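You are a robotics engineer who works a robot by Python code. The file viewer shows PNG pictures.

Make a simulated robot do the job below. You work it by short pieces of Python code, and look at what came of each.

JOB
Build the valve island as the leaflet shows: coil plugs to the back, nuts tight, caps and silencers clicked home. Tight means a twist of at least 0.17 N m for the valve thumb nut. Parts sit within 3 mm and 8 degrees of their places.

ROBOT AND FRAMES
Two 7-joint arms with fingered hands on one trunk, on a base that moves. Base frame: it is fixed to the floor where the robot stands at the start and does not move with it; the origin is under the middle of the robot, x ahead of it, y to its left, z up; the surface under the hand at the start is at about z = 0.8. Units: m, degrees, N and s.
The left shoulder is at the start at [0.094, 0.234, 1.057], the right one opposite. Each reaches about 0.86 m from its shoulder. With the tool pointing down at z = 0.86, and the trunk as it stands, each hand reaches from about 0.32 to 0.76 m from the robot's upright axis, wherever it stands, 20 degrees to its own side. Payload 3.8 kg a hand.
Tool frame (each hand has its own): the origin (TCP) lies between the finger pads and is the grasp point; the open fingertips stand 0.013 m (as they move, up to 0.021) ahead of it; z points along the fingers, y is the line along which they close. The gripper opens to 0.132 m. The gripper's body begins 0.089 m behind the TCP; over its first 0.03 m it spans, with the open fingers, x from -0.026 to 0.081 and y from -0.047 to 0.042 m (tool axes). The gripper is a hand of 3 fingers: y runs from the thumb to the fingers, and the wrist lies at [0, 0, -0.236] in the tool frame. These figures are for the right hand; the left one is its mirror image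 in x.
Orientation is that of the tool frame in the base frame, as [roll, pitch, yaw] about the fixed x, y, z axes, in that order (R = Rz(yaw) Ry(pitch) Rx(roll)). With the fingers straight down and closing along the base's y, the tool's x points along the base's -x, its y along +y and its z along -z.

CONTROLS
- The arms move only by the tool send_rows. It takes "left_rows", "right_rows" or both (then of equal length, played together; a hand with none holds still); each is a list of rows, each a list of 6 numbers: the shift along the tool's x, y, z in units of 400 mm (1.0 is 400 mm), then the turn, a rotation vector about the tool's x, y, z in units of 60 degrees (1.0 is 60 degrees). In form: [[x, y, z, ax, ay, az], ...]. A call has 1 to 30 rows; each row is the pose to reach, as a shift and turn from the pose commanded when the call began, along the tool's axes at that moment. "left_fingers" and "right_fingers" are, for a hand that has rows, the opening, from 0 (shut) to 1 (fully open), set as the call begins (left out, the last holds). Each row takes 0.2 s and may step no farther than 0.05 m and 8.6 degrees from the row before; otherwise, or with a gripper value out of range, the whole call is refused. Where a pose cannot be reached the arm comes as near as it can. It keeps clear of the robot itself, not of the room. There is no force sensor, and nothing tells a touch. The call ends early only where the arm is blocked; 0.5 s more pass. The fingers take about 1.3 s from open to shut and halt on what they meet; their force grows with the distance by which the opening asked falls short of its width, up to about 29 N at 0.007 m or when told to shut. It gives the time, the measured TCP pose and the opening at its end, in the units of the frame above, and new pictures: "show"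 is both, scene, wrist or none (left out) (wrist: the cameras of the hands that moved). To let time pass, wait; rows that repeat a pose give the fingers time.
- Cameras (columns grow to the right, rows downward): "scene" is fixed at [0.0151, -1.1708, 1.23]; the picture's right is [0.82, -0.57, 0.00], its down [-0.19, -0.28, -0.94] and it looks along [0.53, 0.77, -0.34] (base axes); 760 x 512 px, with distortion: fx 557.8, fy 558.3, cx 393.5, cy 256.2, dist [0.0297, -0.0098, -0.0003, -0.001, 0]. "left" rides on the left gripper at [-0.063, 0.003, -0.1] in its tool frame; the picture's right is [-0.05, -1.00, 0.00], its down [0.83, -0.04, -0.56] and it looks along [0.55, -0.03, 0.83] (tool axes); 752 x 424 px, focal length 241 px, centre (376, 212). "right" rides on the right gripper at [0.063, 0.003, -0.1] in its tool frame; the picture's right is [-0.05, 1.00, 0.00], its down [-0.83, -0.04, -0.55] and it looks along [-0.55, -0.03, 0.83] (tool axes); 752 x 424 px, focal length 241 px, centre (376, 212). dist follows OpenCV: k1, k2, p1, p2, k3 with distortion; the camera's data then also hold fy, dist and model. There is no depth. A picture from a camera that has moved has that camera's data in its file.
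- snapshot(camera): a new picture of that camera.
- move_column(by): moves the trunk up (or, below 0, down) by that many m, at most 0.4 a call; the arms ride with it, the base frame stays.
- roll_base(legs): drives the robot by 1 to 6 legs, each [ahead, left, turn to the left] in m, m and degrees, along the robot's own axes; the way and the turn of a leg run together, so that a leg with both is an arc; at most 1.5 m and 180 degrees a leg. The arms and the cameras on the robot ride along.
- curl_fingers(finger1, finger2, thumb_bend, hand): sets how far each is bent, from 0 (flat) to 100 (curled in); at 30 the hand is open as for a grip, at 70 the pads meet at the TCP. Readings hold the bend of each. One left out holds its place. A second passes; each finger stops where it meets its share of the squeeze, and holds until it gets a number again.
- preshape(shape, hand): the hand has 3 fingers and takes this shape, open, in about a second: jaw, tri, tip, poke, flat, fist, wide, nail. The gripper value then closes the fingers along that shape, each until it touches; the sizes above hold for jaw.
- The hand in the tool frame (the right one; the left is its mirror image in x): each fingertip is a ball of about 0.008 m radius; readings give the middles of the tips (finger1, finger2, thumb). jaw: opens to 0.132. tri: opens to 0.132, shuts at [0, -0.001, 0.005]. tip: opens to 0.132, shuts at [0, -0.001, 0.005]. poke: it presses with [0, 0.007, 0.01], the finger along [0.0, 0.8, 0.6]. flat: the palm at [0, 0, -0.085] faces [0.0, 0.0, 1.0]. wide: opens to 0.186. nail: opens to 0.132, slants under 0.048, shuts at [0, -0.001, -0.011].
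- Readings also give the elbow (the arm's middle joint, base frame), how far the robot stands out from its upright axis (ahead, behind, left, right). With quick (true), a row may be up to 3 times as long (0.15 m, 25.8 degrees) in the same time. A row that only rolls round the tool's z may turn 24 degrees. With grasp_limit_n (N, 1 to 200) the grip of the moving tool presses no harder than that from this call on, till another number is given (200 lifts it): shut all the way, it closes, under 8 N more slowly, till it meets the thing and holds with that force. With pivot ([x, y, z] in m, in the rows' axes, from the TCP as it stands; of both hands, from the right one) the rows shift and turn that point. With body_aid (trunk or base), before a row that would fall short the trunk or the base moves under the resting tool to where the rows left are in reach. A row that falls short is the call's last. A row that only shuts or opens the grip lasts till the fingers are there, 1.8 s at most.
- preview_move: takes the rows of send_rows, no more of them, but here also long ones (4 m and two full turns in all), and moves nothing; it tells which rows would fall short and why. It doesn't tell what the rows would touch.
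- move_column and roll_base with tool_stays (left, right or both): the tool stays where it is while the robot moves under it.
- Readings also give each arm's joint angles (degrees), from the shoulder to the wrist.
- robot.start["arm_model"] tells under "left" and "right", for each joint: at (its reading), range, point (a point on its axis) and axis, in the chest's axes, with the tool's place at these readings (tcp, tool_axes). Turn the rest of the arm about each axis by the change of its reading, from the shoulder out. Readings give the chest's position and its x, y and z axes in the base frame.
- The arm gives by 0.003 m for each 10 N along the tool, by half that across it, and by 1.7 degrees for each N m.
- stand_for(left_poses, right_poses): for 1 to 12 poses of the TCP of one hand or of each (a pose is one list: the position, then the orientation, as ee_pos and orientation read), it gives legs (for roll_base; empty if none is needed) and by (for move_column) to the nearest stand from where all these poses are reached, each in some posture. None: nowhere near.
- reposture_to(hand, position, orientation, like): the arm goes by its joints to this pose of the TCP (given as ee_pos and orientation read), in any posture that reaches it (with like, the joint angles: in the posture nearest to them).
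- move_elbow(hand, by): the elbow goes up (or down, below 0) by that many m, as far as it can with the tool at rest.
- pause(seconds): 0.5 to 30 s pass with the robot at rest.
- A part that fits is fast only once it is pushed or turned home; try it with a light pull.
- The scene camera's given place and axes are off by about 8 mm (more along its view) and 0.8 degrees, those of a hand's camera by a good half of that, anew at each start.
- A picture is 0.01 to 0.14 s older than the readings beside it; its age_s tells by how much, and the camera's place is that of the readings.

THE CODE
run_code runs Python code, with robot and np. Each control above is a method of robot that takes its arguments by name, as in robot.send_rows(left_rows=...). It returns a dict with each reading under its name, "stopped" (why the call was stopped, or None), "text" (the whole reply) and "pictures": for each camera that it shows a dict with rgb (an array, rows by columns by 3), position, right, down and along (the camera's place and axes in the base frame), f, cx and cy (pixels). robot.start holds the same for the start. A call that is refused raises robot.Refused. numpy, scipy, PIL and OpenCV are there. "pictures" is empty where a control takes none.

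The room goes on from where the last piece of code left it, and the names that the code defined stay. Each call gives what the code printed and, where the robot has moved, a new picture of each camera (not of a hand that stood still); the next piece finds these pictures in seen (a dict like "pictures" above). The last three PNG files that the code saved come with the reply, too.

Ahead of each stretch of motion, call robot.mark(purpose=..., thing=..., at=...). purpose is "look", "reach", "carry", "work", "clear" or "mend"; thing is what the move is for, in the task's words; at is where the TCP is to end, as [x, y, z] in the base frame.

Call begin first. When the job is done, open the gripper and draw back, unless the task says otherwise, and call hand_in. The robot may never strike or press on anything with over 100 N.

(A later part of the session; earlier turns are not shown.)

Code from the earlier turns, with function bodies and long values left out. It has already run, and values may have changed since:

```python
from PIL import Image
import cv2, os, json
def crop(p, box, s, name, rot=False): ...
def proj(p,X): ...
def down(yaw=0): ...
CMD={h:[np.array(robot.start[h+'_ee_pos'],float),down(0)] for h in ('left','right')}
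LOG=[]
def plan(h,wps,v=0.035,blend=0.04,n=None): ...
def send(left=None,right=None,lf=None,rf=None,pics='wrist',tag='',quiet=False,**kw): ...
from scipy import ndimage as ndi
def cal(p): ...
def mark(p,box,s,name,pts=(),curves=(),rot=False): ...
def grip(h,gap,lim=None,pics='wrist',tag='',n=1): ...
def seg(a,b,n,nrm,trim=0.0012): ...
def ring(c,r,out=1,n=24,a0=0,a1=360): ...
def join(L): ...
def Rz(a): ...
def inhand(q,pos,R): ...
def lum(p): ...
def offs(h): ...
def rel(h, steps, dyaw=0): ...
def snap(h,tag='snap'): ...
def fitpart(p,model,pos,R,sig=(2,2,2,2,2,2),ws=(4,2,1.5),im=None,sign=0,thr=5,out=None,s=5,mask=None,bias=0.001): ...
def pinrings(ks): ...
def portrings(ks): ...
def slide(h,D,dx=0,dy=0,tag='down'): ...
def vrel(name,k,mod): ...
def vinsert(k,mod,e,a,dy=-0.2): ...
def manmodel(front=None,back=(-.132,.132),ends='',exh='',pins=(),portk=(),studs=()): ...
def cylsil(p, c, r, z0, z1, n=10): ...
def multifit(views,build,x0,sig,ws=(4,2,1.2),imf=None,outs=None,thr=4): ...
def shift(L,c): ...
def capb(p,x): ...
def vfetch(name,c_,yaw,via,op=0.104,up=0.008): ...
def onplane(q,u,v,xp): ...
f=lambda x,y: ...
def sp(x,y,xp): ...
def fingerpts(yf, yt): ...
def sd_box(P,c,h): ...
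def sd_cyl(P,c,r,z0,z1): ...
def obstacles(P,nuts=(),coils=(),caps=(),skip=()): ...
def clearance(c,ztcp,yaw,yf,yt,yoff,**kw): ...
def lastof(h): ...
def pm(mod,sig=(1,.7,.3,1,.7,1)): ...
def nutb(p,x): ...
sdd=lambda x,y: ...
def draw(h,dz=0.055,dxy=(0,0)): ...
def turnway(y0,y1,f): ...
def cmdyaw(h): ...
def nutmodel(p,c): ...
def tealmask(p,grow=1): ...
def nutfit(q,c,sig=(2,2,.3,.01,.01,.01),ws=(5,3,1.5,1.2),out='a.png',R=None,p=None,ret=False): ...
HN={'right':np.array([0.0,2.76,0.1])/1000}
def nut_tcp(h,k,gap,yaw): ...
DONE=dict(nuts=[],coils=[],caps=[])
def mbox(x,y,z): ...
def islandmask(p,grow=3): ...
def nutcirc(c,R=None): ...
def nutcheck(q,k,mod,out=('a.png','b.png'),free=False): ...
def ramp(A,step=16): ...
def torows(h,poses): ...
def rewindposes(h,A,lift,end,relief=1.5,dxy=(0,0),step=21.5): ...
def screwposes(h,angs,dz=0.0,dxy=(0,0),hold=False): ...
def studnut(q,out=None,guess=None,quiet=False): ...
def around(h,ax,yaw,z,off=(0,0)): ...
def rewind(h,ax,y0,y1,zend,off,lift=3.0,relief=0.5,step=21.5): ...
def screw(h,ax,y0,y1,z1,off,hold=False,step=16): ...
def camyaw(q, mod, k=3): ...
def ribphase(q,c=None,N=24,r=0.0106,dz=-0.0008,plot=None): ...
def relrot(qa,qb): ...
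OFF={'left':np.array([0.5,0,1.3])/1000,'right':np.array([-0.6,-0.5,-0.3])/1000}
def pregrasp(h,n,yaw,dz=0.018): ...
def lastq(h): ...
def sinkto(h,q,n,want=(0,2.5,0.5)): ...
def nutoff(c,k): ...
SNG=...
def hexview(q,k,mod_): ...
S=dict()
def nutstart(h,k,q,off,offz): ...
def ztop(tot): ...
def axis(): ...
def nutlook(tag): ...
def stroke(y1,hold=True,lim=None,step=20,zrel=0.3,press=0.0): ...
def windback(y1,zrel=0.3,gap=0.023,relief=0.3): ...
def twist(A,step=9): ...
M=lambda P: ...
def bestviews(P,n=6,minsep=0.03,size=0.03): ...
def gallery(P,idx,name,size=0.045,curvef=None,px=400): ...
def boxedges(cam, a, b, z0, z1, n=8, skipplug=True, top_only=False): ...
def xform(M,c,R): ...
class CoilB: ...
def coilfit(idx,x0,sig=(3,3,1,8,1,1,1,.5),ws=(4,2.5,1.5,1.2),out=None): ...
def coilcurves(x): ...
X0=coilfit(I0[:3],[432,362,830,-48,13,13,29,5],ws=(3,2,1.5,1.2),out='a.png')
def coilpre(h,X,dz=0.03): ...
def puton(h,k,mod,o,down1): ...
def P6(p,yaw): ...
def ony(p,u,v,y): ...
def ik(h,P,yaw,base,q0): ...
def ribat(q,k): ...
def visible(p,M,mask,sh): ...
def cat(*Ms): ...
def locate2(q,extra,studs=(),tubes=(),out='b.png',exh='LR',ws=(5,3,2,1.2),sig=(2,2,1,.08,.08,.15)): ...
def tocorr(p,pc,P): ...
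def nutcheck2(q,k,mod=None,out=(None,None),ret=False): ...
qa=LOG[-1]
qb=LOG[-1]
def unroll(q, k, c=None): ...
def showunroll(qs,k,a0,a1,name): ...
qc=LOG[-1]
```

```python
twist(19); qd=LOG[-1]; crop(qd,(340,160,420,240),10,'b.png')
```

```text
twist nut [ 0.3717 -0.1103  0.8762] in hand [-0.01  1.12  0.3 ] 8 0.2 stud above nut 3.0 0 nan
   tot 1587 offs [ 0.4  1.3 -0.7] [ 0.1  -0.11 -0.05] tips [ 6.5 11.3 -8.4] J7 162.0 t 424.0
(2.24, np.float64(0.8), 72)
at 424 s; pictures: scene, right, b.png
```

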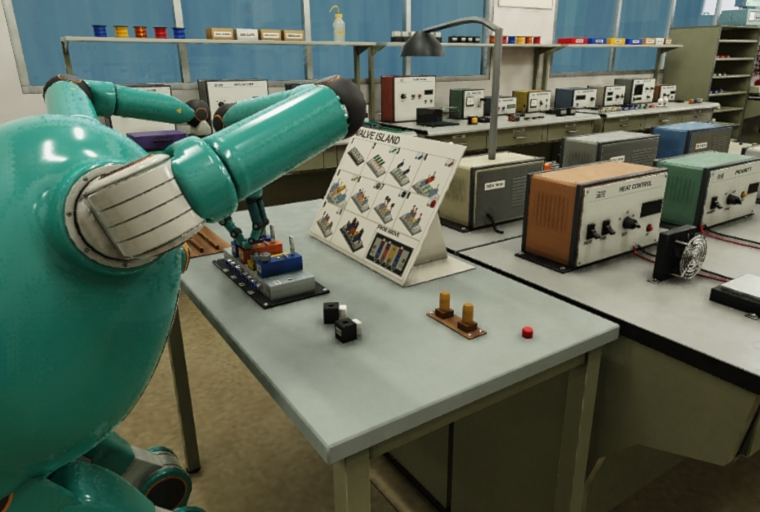

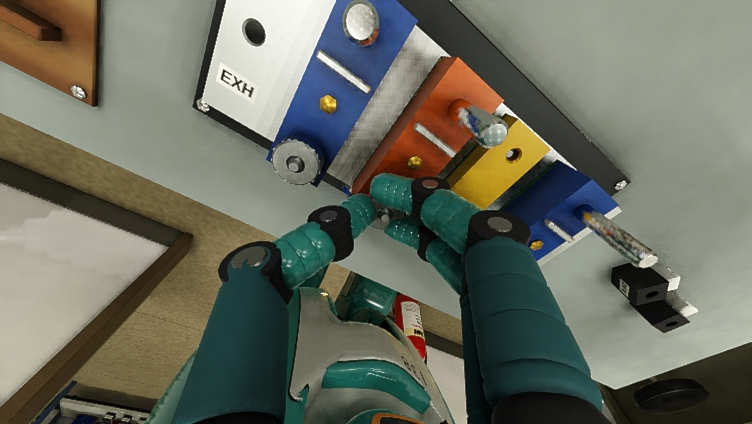

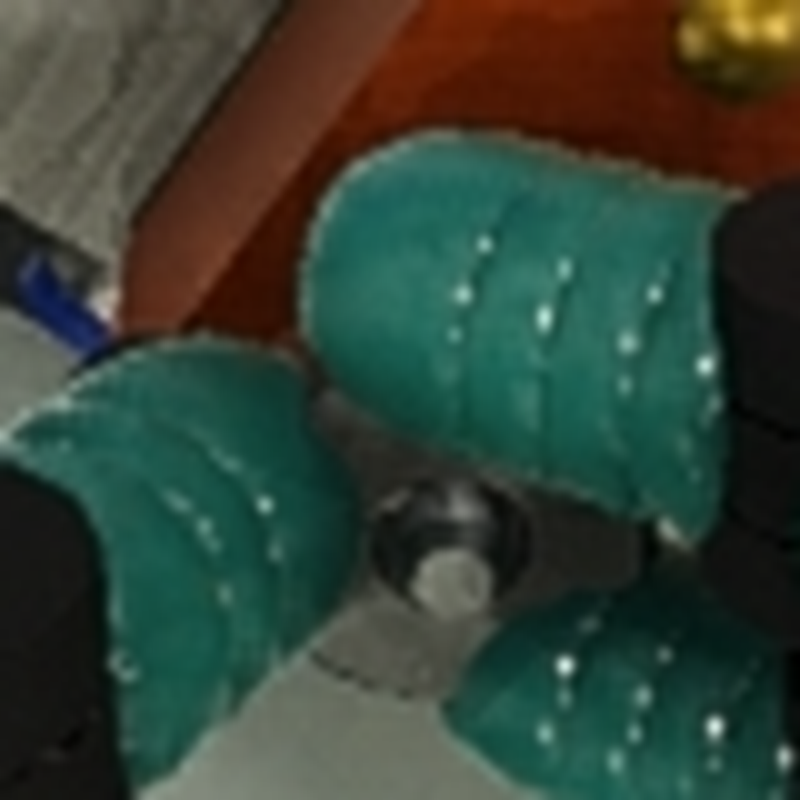

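```python
h='right'; HN[h]=np.array([0,2.5,0.3])/1000; S['off']=np.array([-0.3,-0.8])
robot.mark(purpose='work',thing='thumb nut',at=list(CMD[h][0]))
r=grip(h,0.025,tag='open'); print(r['right_fingertips'],offs(h)); qA=LOG[-1]; SNG[0]=3; studnut(qA); print(ribphase(qA)); crop(qA,(340,160,420,240),10,'a.png')
```

```text
right pos [ 0.3703 -0.1129  0.8776] ori [179.9, 0.0, 35.9] err mm [-0.8 -2.5  0.9] deg [-0.08 -0.06 -0.1 ] gap 0.0258 J [137.3, 21.7, -82.3, 101.7, 106.2, -80.3, 162.1]
t 425.3 stopped None chest [0.0887, -0.2458, 1.0483]
[[0.0115, 0.0217, 0.0063], [-0.0118, 0.0212, 0.0054], [-0.0004, -0.0219, 0.0033]] (array([-0.2267, -2.7153,  0.8152]), array([-0.0364, -0.0112, -0.1085]))
open nut [ 0.3731 -0.1136  0.8772] in hand [1.7  1.97 0.22] 40 0.1 stud above nut 3.16 12 0.14
(6.35, np.float64(3.8), 360)
at 425 s; pictures: scene, right, a.png
```

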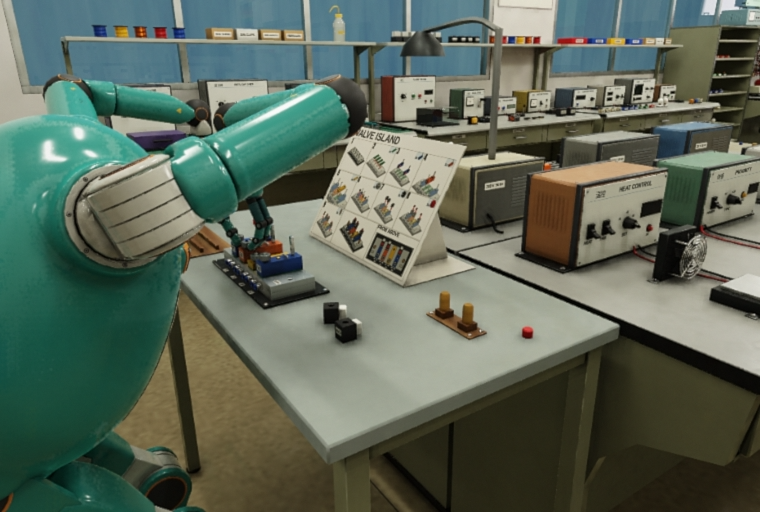

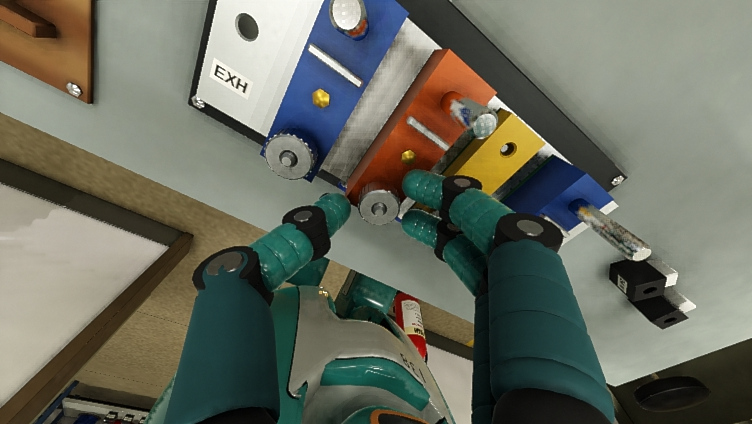

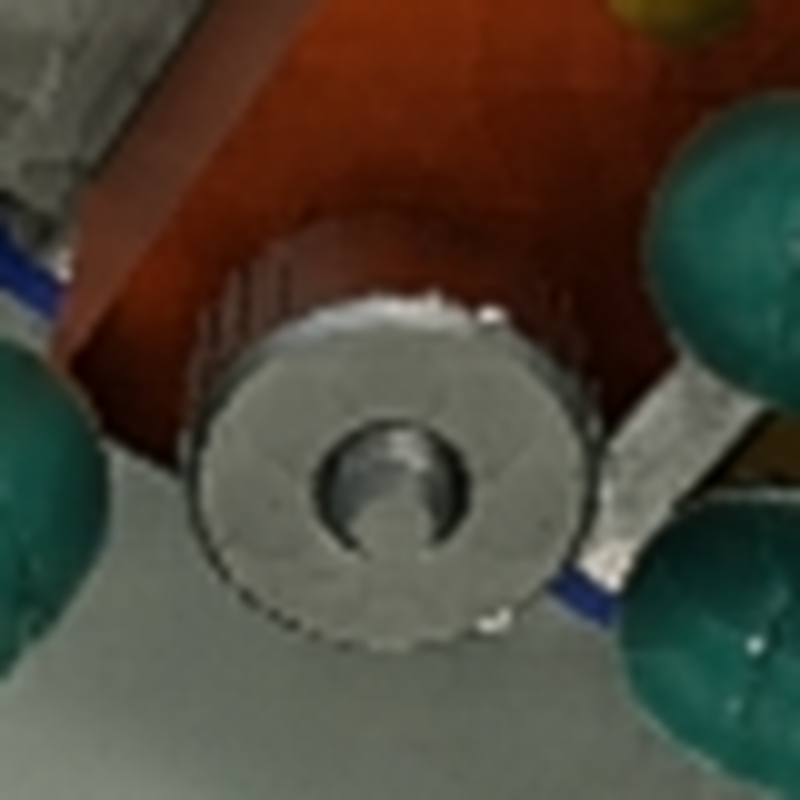

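```python
S['off']=np.array([-0.3,-1.8]); y=S['yaw']; z=CMD[h][0][2]; ax=axis()
robot.mark(purpose='work',thing='thumb nut',at=list(CMD[h][0]))
r=send(right=[around(h,ax,y+a,z,S['off']) for a in (6,14,20,22.5)],tag='rewind',quiet=True); print(offs(h)); studnut(LOG[-1])
r=send(right=[tuple(CMD[h])]+[around(h,ax,y+a,z,S['off']) for a in (18,10,3,0)],rf=0.0,grasp_limit_n=29,tag='twist',quiet=True); print(offs(h),r['right_fingertips']); qT=LOG[-1]
robot.mark(purpose='clear',thing='thumb nut',at=list(CMD[h][0]))
r=grip(h,0.025,tag='open',lim=12); print(r['right_fingertips'],offs(h)); qB=LOG[-1]; studnut(qB); print(ribphase(qB)); print(relrot(qT,qB))
ims=[]
for q_ in (qA,qT,qB): crop(q_,(350,175,410,235),8,'/tmp/t.jpg'); ims.append(np.array(Image.open('/tmp/t.jpg')))
Image.fromarray(np.hstack(ims)).save('a.png'); showunroll([qA,qB],2,-30,105,'b.png')
```

```text
(array([-0.7093, -2.3438,  1.1312]), array([-0.0813, -0.0975,  0.1346]))
rewind nut [ 0.3733 -0.1139  0.8778] in hand [1.19 3.17 0.19] 35 0.19 stud above nut 3.33 16 0.13
(array([-1.4355, -0.4491,  0.6898]), array([-0.1339,  0.0087,  0.4149])) [[0.0125, 0.0091, 0.0052], [-0.0119, 0.0078, 0.0043], [0.0002, -0.0112, 0.0035]]
right pos [ 0.371  -0.1107  0.8793] ori [179.9, 0.1, 36.2] err mm [-0.6 -0.8  2.6] deg [-0.14  0.02  0.2 ] gap 0.0265 J [137.8, 21.6, -82.3, 101.3, 106.6, -80.5, 161.5]
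t 429.9 stopped None chest [0.0891, -0.2449, 1.0472]
[[0.0115, 0.0209, 0.0044], [-0.0117, 0.0206, 0.005], [-0.0001, -0.0214, 0.0039]] (array([-0.0685, -1.2655,  2.2516]), array([-0.1378,  0.0096,  0.231 ]))
open nut [ 0.3736 -0.1128  0.8783] in hand [1.02 2.37 0.28] 41 0.12 stud above nut 2.94 11 0.06
(4.12, np.float64(3.5), 360)
(array([-0.02,  0.01, -0.32,  1.19, -0.99,  1.97]), 285, 0.51)
at 430 s; pictures: scene, a.png, b.png
```

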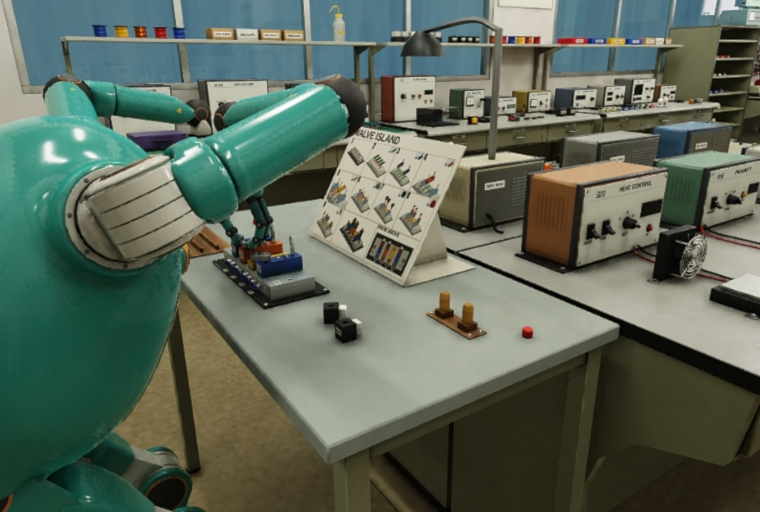

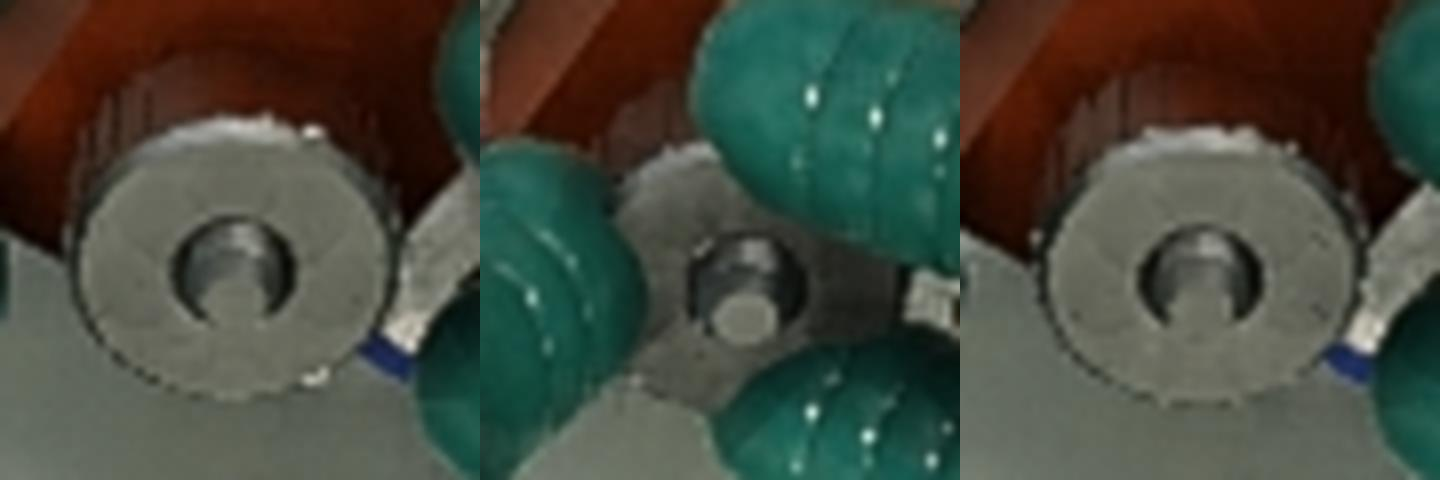

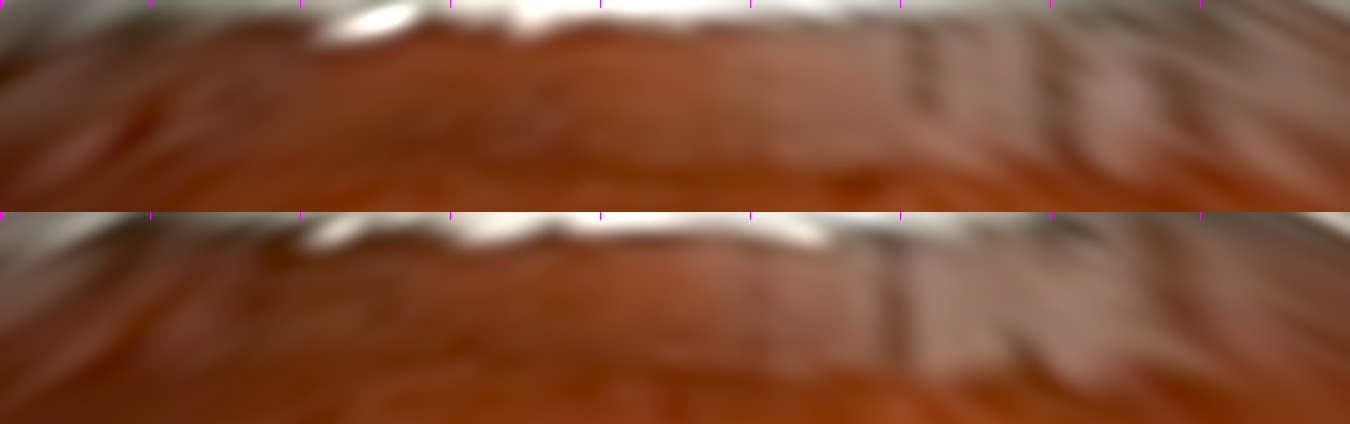

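```python
DONE['nuts'].append(2)
ql=snap('left','c_pre')
Xc=coilfit([ql],[432.5,361.5,830.3,-48,13,13,29,5.2],sig=(4,4,.1,5,.05,.05,.05,.2),ws=(12,6,3,1.5),out='a.png')
p=cal(ql); 
def plugc(x,px=(13,25),py=9,pz=(-4,-25)):
    c=np.array(x[:3])/1000; R=Rz(x[3]); sq=np.array([[px[0],py,0],[px[1],py,0],[px[1],-py,0],[px[0],-py,0],[px[0],py,0]])/1000
    return lambda p:coilcurves(x)(p)[:2]+[proj(p,c+R.apply(sq+[0,0,z/1000])) for z in pz]
mark(p,(315,125,415,210),11,'b.png',curves=plugc(Xc)(p))
gallery(np.array(Xc[:3])/1000+[0.004,-0.004,-0.014],[57,2,1],'c.png',size=0.036,curvef=plugc(X0),px=460)
```

```text
[428.58 364.59 830.33 -47.67  13.21  13.12  29.     5.37] 0.21 [0.09 0.08 0.12 0.44 0.07 0.09 0.05 0.11]
57 left v_grip [0.624 0.314 0.922]
2 left start [0.582 0.246 1.134]
1 right start [ 0.264 -0.166  1.228]
at 430 s; pictures: a.png, b.png, c.png
```

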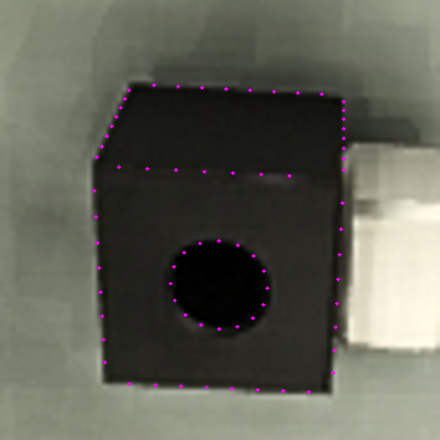

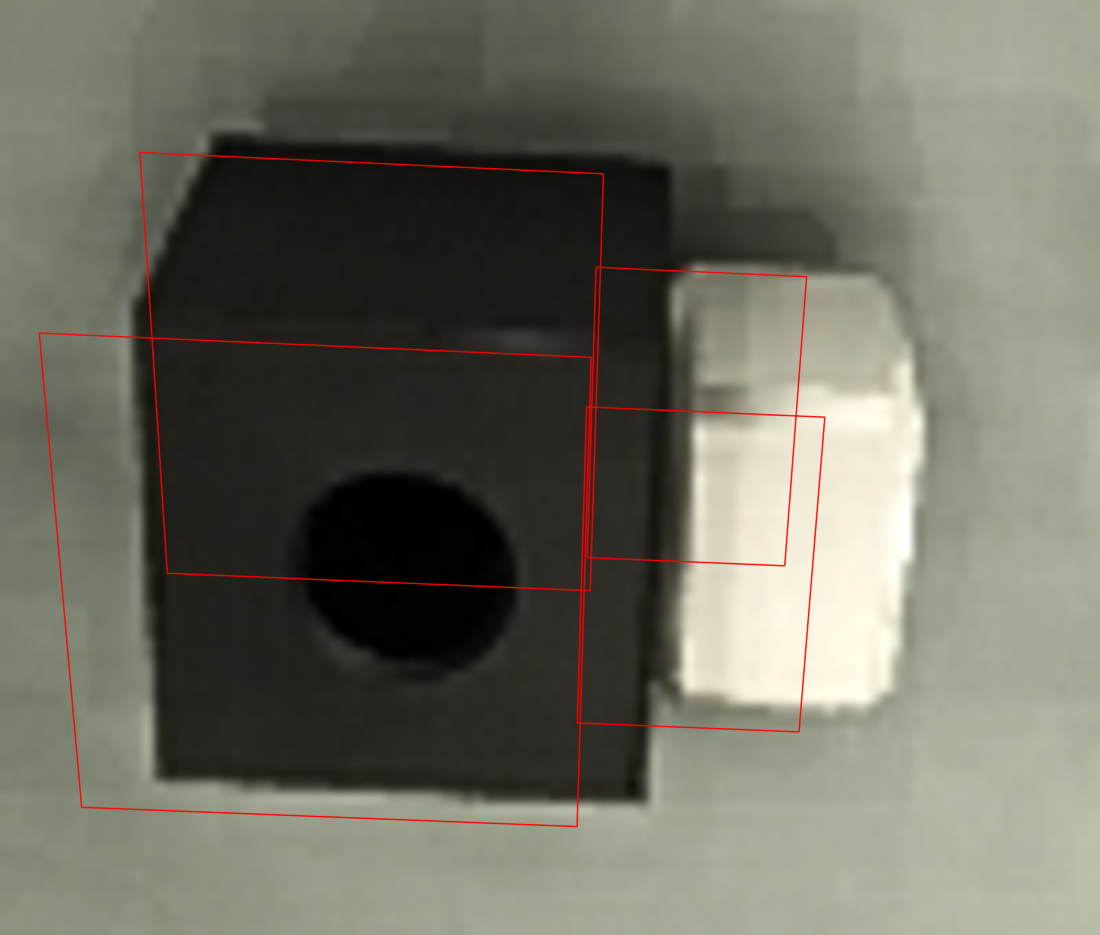

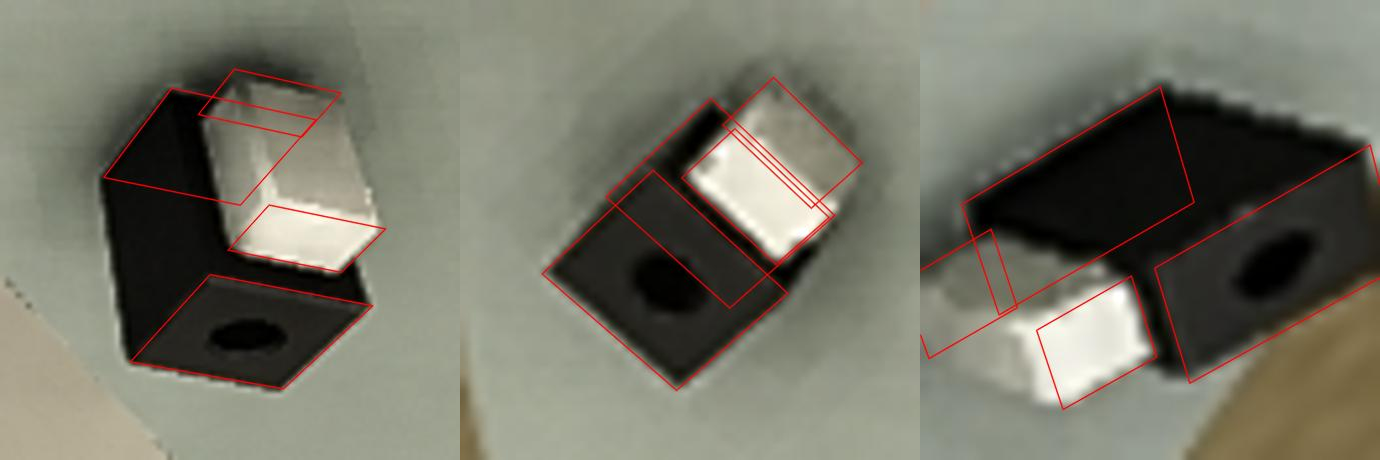

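```python
CH=0.029
def coilmodel(p,c,R,plug=True,bottom=True):
    cam=R.inv().apply(p['position']-c); a=0.013; e=0.002; L=[]; sy=1 if cam[1]>0 else -1
    L+=[seg((-a+e,a,0),(a-e,a,0),10,(0,1,0)),seg((-a+e,-a,0),(a-e,-a,0),10,(0,-1,0)),seg((-a,-a+e,0),(-a,a-e,0),10,(-1,0,0)),seg((a,-a+.001,0),(a,-.0105,0),2,(1,0,0)),seg((a,.0105,0),(a,a-.001,0),2,(1,0,0))]
    L+=ring((0,0,0),0.0053,-1,20)
    if abs(cam[1])>a:
        if bottom: L.append(seg((-a+e,sy*a,-CH),(a-e,sy*a,-CH),10,(0,0,-1)))
        if cam[0]>-a: L.append(seg((-a,sy*a,-CH+e),(-a,sy*a,-e),8,(-1,0,0)))
        if cam[0]<a: L.append(seg((a,sy*a,-CH+e),(a,sy*a,-.015),5,(1,0,0)))
    if plug: L+=[seg((PLX,-.006,-.0052),(PLX,.006,-.0052),8,(1,0,0)),seg((.016,-sy*.0085,-.0044),(.023,-sy*.0085,-.0044),5,(0,-sy,0))]
    return join(L)
PLX=0.0255
def sq_(p): return np.sqrt(lum(p).clip(0))*12
def coilpose(q,c,R,p=None,sig=(3,3,.3,.05,.05,4),ws=(6,3,2,1.2),out='a.png',**kw):
    p=p or cal(q); c,R,info=fitpart(p,coilmodel(p,c,R,**kw),c,R,sig=sig,ws=ws,im=sq_(p),thr=2.5,out=out,s=10,mask=tealmask(p,2),bias=0.25)
    print('coil',np.round(c*1000,1),np.round(R.as_euler('xyz',degrees=True),1),info['n'],info['med'],info['dx'][6],info['sd'][:6]); return c,R
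c0,R0c=coilpose(ql,np.array([0.4325,0.3615,0.8303]),Rz(-48),plug=False)
mark(cal(ql),(315,125,415,210),11,'b.png',curves=plugc(np.r_[c0*1000,R0c.as_euler('xyz',degrees=True)[2],13,13,29],px=(13,25.5))(cal(ql)))
H=inhand(ql,c0,R0c); print(H[0]*1000)
qs2=[x for x in LOG if x['cam']=='right' and x['tag']=='stand2'][-1]
c1,R1c=coilpose(qs2,np.array([0.4107,-0.3985,0.8303]),Rz(-30.6),out='c.png'); c2,R2c=coilpose(qs2,np.array([0.3985,-0.4676,0.8303]),Rz(0),out=None)
```

```text
coil [432.2 362.4 830. ] [ -0.    0.  -48.2] 75 0.18 -0.1 [0.2  0.12 0.5  0.05 0.05 0.4 ]
[-3.3108  9.7834 25.0529]
coil [ 411.7 -396.5  830.9] [  0.   -0.  -30.5] 90 0.25 -0.08 [0.09 0.07 0.82 0.05 0.05 0.34]
coil [ 399.4 -466.6  830.3] [ 0.  -0.   0.2] 85 0.17 -0.02 [0.1  0.14 0.29 0.05 0.05 0.54]
at 430 s; pictures: a.png, b.png, c.png
```

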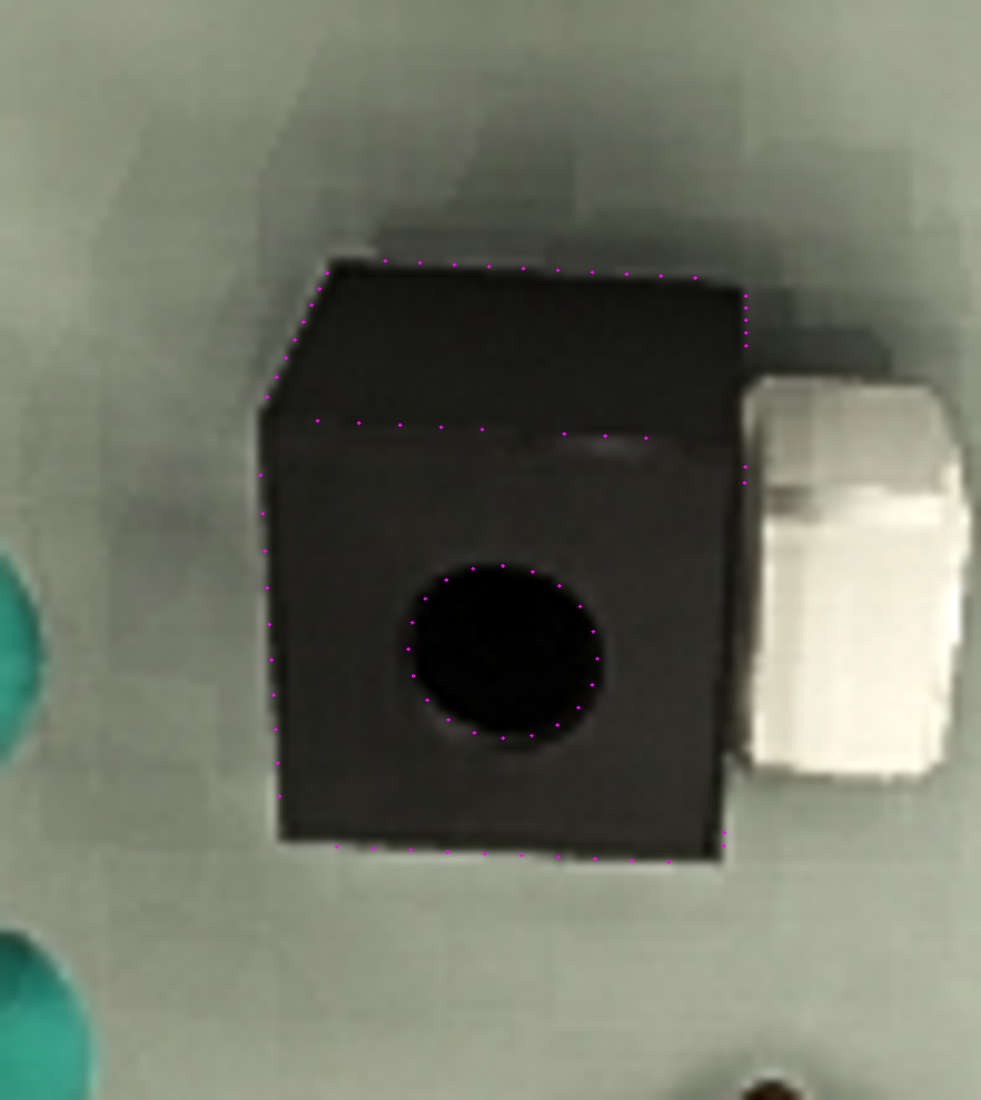

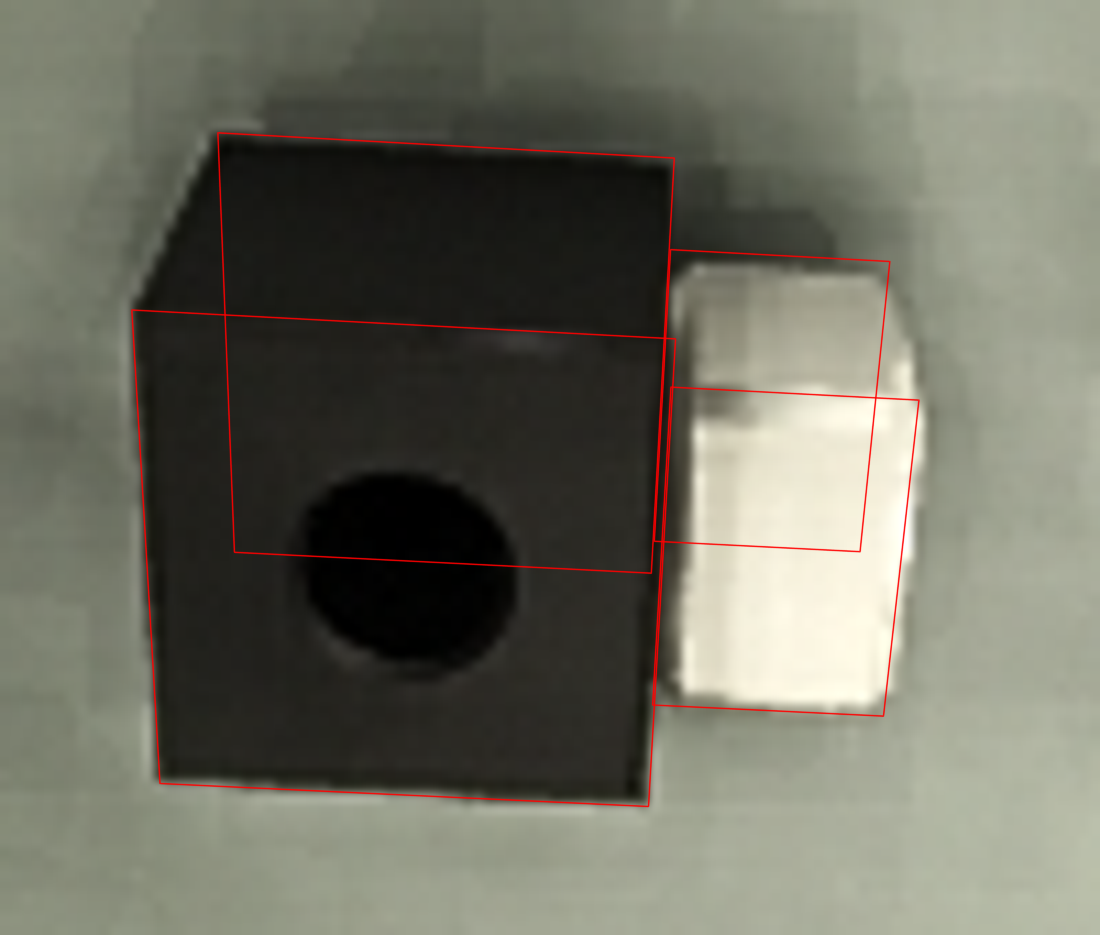

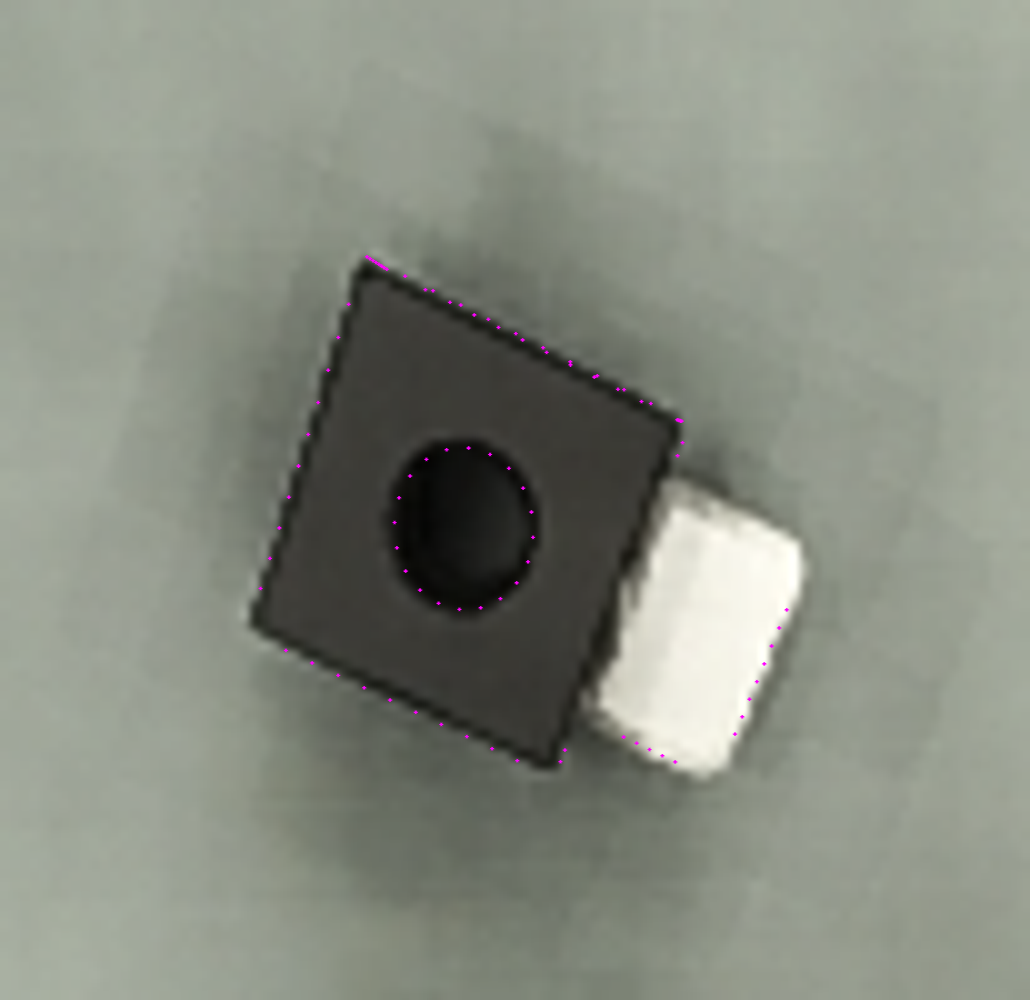

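```python
PLX=0.026; HC=np.array([0,6.5,-5.5])/1000
def coilmodel(p,c,R,plug=True,bottom=True):
    cam=R.inv().apply(p['position']-c); a=0.013; e=0.002; L=[]; sy=1 if cam[1]>0 else -1
    L+=[seg((-a+e,a,0),(a-e,a,0),10,(0,1,0)),seg((-a+e,-a,0),(a-e,-a,0),10,(0,-1,0)),seg((-a,-a+e,0),(-a,a-e,0),10,(-1,0,0)),seg((a,-a+.001,0),(a,-.0105,0),2,(1,0,0)),seg((a,.0105,0),(a,a-.001,0),2,(1,0,0))]
    L+=ring((0,0,0),0.0056,-1,20)
    if abs(cam[1])>a+0.008:
        if bottom: L.append(seg((-a+e,sy*a,-CH),(a-e,sy*a,-CH),10,(0,0,-1)))
        if cam[0]>-a+0.008: L.append(seg((-a,sy*a,-CH+e),(-a,sy*a,-e),8,(-1,0,0)))
        if cam[0]<a: L.append(seg((a,sy*a,-CH+e),(a,sy*a,-.015),5,(1,0,0)))
    if plug: L+=[seg((PLX,-.006,-.0052),(PLX,.006,-.0052),8,(1,0,0)),seg((.016,-sy*.0085,-.0044),(.023,-sy*.0085,-.0044),5,(0,-sy,0))]
    return join(L)
def coilsink(h,q,c,R,want=HC):
    H=inhand(q,c,R); d=CMD[h][1].apply(H[0]-want)*1000
    ty=(q['tool'][1]*down(0).inv()).as_euler('xyz',degrees=True)[2]; dy=(R.as_euler('xyz',degrees=True)[2]+90-ty+180)%360-180
    print(h,'shift',np.round(d,1),'dyaw',round(dy,2))
    return rel(h,[(d[0]*a,d[1]*a,d[2]*b,dy*a) for a,b in [(.35,.2),(.75,.5),(.95,.78),(1,.94),(1,1)]])
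pl=coilsink('left',ql,c0,R0c)
OFF['right']=np.array([0,-1.2,0.7])/1000
X1=np.r_[411.2,-397,830.3,-30.5]; tr=coilpre('right',X1); p0=CMD['right'][0]
pr=plan('right',[(p0+[0,0,0.03],down(-144)),(p0+[0.002,-0.015,0.068],down(-115)),(np.array([0.39,-0.26,0.946]),down(-25)),(tr[0]+[-0.003,0.02,0.05],down(45)),tr],v=0.0425,blend=0.025)
print(len(pr))
for p_,R_ in pr: print(np.round(p_,3),round((R_*down(0).inv()).as_euler('xyz',degrees=True)[2]),end=' | ')
pv=robot.preview_move(right_rows=torows('right',pr[:30])); print(pv['text'])
```

```text
left shift [  0.2   4.7 -30.6] dyaw -0.56
30
[ 0.372 -0.11   0.894] -144 | [ 0.372 -0.113  0.915] -138 | [ 0.373 -0.117  0.926] -130 | [ 0.373 -0.122  0.936] -121 | [ 0.374 -0.128  0.944] -113 | [ 0.375 -0.14   0.945] -105 | [ 0.377 -0.152  0.945] -97 | [ 0.378 -0.165  0.945] -88 | [ 0.38  -0.177  0.945] -80 | [ 0.381 -0.19   0.945] -72 | [ 0.383 -0.202  0.945] -64 | [ 0.384 -0.214  0.946] -55 | [ 0.386 -0.227  0.946] -47 | [ 0.387 -0.239  0.946] -39 | [ 0.389 -0.252  0.946] -31 | [ 0.391 -0.264  0.944] -22 | [ 0.394 -0.278  0.94 ] -14 | [ 0.396 -0.292  0.935] -6 | [ 0.399 -0.307  0.93 ] 2 | [ 0.402 -0.321  0.925] 11 | [ 0.405 -0.335  0.92 ] 19 | [ 0.408 -0.349  0.915] 27 | [ 0.411 -0.363  0.91 ] 35 | [ 0.413 -0.377  0.904] 44 | [ 0.415 -0.386  0.888] 50 | [ 0.416 -0.392  0.873] 54 | [ 0.416 -0.395  0.863] 57 | [ 0.417 -0.397  0.858] 58 | [ 0.417 -0.399  0.855] 59 | [ 0.417 -0.399  0.854] 59 | every row is in reach
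right fingertips at the last pose, as now bent (base frame): [[0.392, -0.4, 0.85], [0.404, -0.379, 0.85], [0.435, -0.412, 0.851]]
at 430 s; pictures: scene
```

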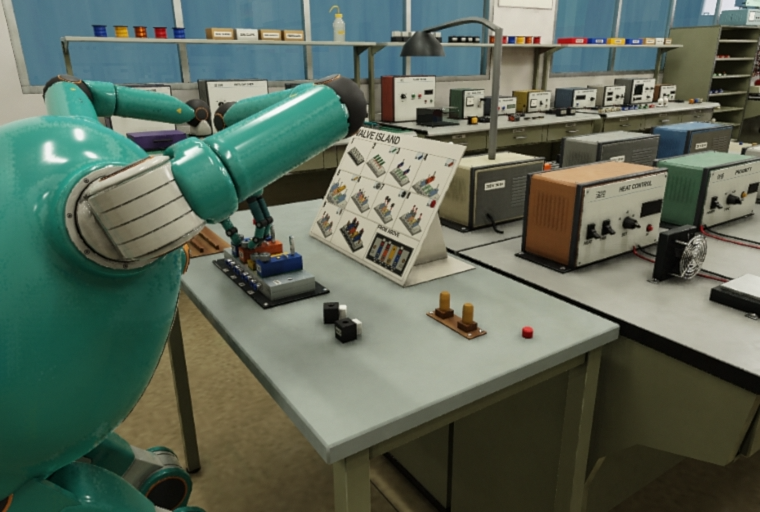

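```python
pl2=plan('left',[pl[-1]],n=8)
robot.mark(purpose='reach',thing='coil',at=list(tr[0]))
r=send(left=pl,right=pr,rf=0.058,tag='c_at'); print(offs('left'),offs('right'))
ql,qr=lastq('left'),lastq('right')
c0,R0c=coilpose(ql,c0,R0c,out='a.png'); H=inhand(ql,c0,R0c); print(H[0]*1000)
c1,R1c=coilpose(qr,np.array([0.4112,-0.397,0.8303]),Rz(-30.5),out='b.png'); print(inhand(qr,c1,R1c)[0]*1000)
```

```text
left pos [0.4373 0.3587 0.8247] ori [-179.8, 0.0, -138.1] err mm [1.9 0.9 2.2] deg [-0.15 -0.13  0.25] gap 0.0593 J [99.1, 117.4, -89.4, 91.2, -70.9, 72.7, -54.3]
right pos [ 0.4158 -0.4012  0.8545] ori [179.9, 0.1, -120.5] err mm [-1.  -2.1  0.4] deg [0.14 0.04 0.  ] gap 0.0574 J [100.3, 70.0, -55.8, 134.7, 96.8, -96.4, -61.0]
t 436.2 stopped None chest [0.0881, -0.2444, 1.0464]
(array([0.9994, 1.1417, 1.926 ]), array([-0.155 , -0.0782,  0.2743])) (array([-1.5474, -1.3887, -0.1041]), array([ 0.0929,  0.0319, -0.0223]))
coil [431.4 362.5 829. ] [ -0.    0.  -48.2] 90 0.21 0.34 [0.2  0.15 0.39 0.05 0.05 0.29]
[ 1.5012  6.006  -4.5734]
coil [ 411.  -396.9  830.4] [ -0.   -0.  -30.1] 90 0.19 -0.06 [0.09 0.14 0.27 0.07 0.05 0.35]
[-0.81    5.3786 23.3793]
at 436 s; pictures: scene, right, left, a.png, b.png
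```

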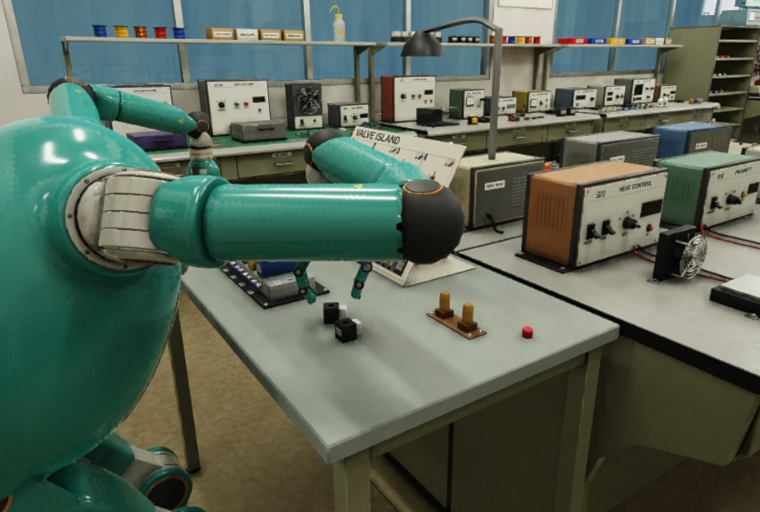

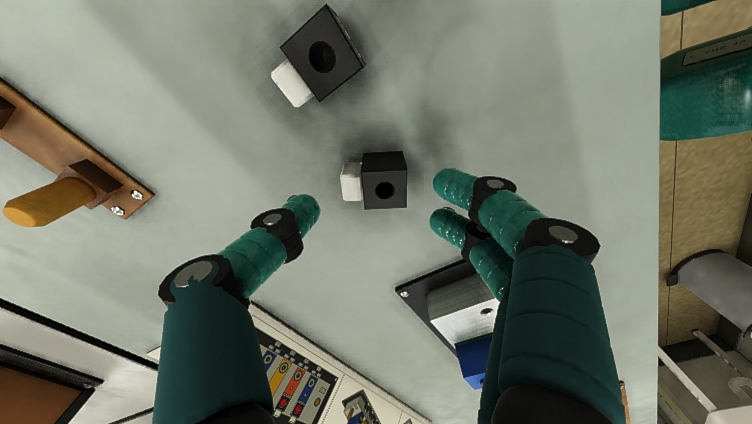

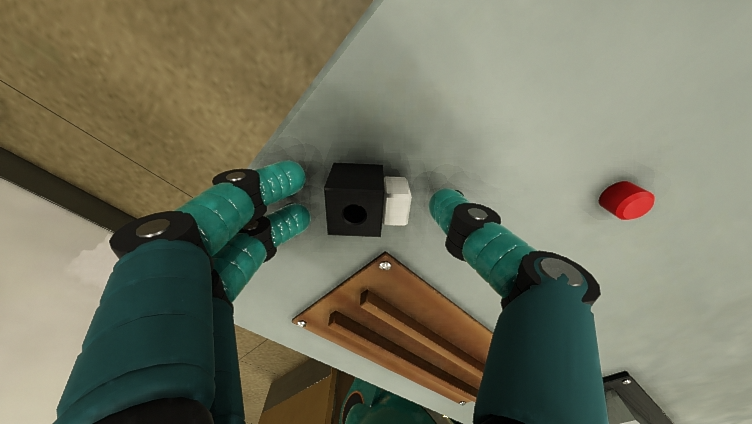

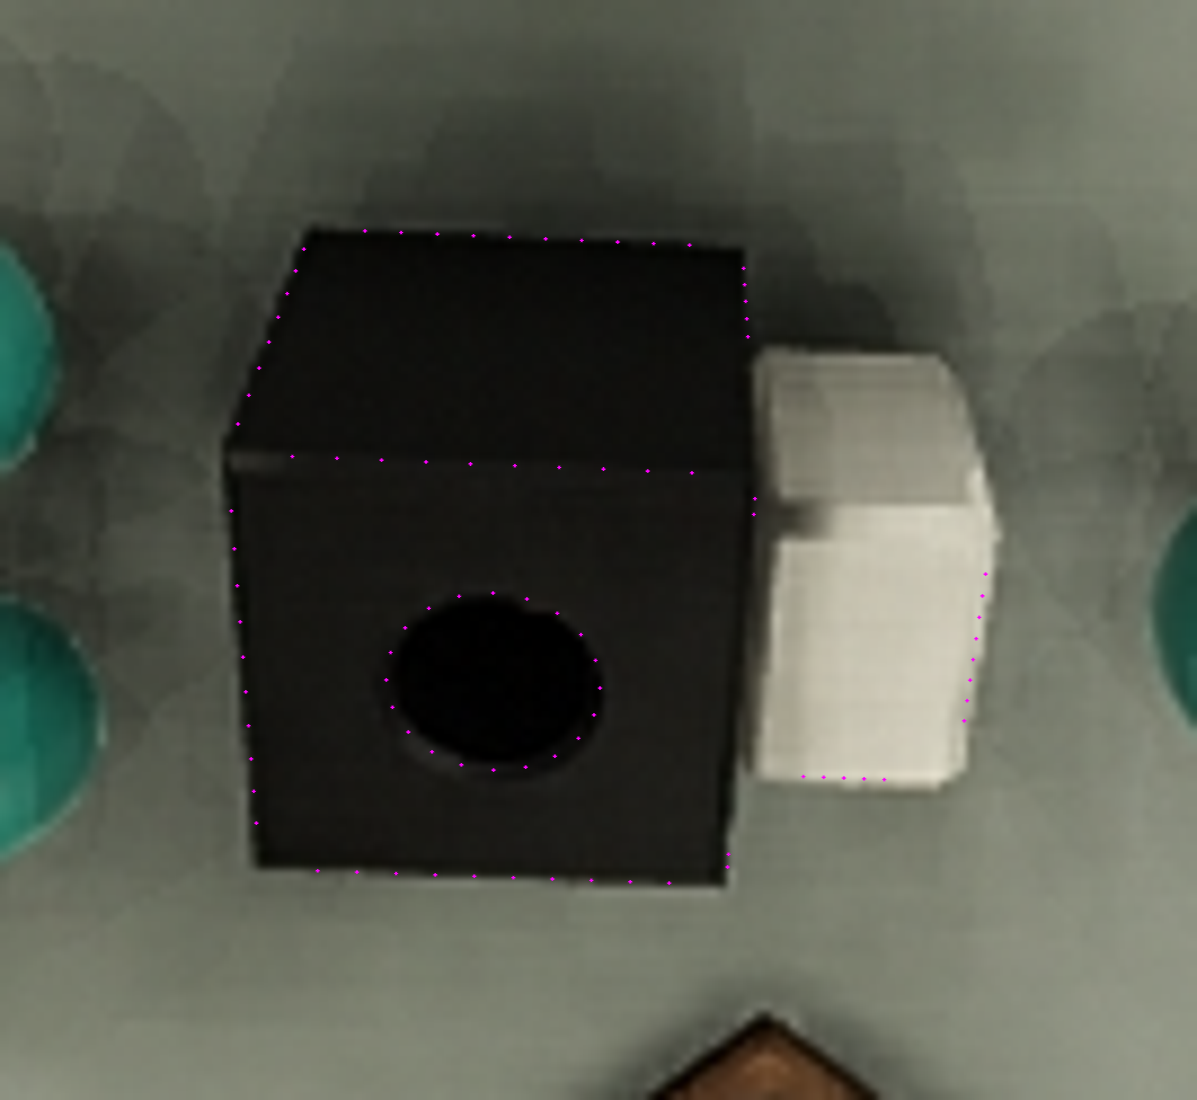

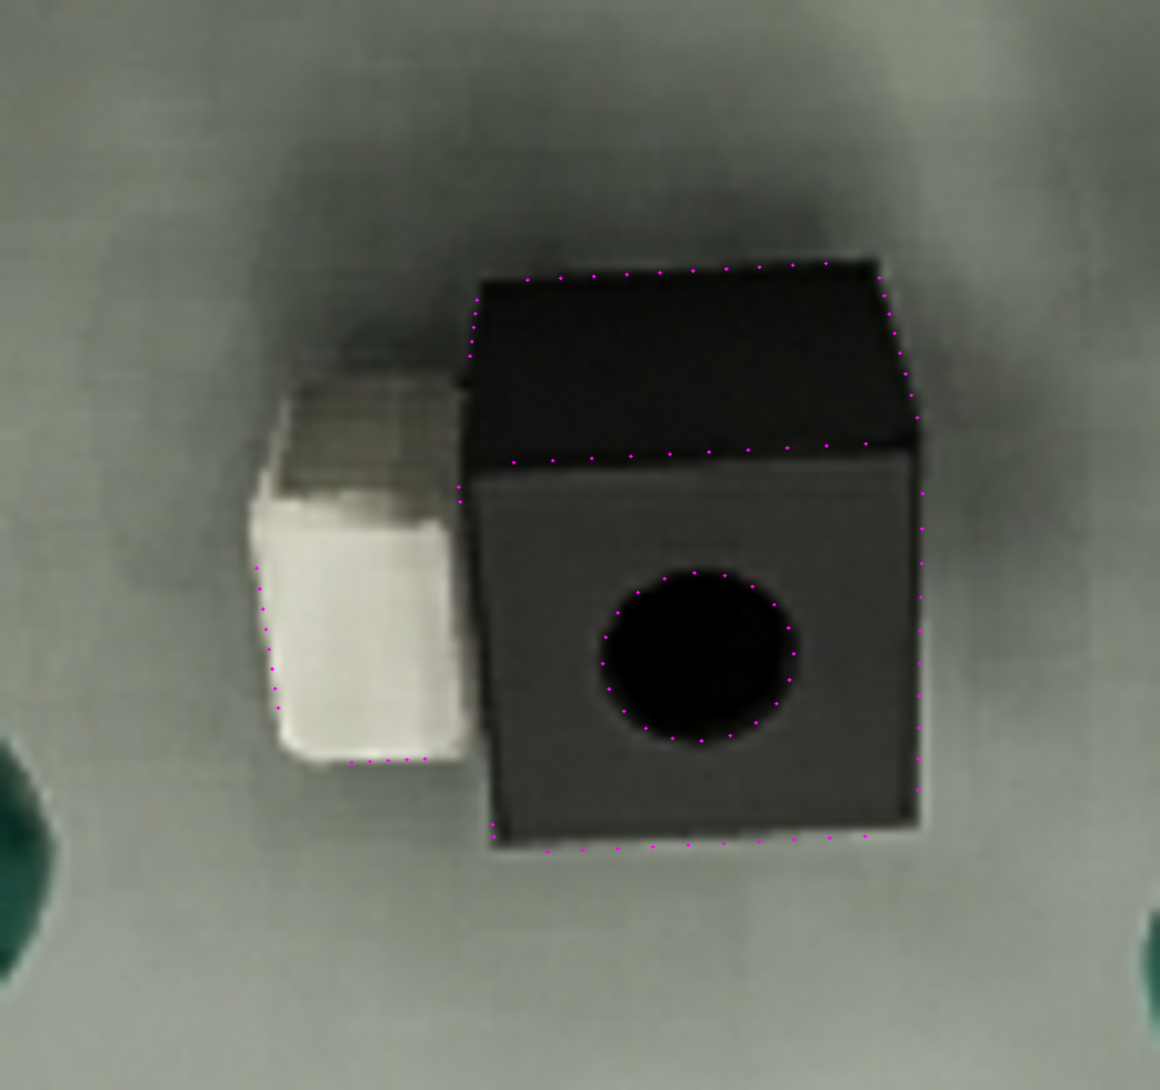

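```python
pr=coilsink('right',qr,c1,R1c); d=CMD['left'][1].apply([0.7,-0.2,0.2])
robot.mark(purpose='reach',thing='coil',at=list(pr[-1][0]))
r=send(left=rel('left',[tuple(d)]),right=pr,lf=0.0,grasp_limit_n=10,tag='c_grip'); print(offs('left'),offs('right'),r['left_fingertips'])
ql,qr=lastq('left'),lastq('right')
c0,R0c=coilpose(ql,c0,R0c,sig=(2,2,.5,2,2,4),out='a.png'); HL=inhand(ql,c0,R0c); print(HL[0]*1000)
c1,R1c=coilpose(qr,c1,R1c,out='b.png'); print(inhand(qr,c1,R1c)[0]*1000)
```

```text
right shift [  1.4   0.1 -28.9] dyaw 0.4
left pos [0.4358 0.3579 0.824 ] ori [-179.9, 0.0, -138.1] err mm [0.8 0.7 1.7] deg [-0.07 -0.07  0.25] gap 0.0353 J [99.1, 117.5, -89.4, 91.6, -71.0, 72.5, -54.0]
right pos [ 0.4176 -0.4003  0.8261] ori [-180.0, 0.1, -120.0] err mm [-0.6 -1.3  0.9] deg [ 0.09 -0.05  0.1 ] gap 0.0574 J [97.8, 69.4, -59.1, 134.5, 92.0, -93.8, -62.2]
t 437.7 stopped None chest [0.0881, -0.2443, 1.0468]
(array([0.7251, 0.707 , 1.8957]), array([-0.1094, -0.1142,  0.2746])) (array([-0.5094, -0.7409,  0.6045]), array([0.0737, 0.0283, 0.0801])) [[-0.0116, 0.0266, 0.0049], [0.0124, 0.0256, 0.0051], [0.0, -0.026, 0.0045]]
coil [430.9 362.1 827.4] [ -0.1   0.2 -49.1] 71 0.16 0.41 [0.23 0.16 0.41 0.39 0.39 0.47]
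[ 0.4697  6.579  -3.7674]
coil [ 410.8 -396.4  830.8] [ -0.1  -0.  -30.3] 85 0.19 -0.11 [0.11 0.19 0.32 0.1  0.06 0.32]
[ 0.9097  8.0344 -4.4186]
at 438 s; pictures: scene, right, left, a.png, b.png
```

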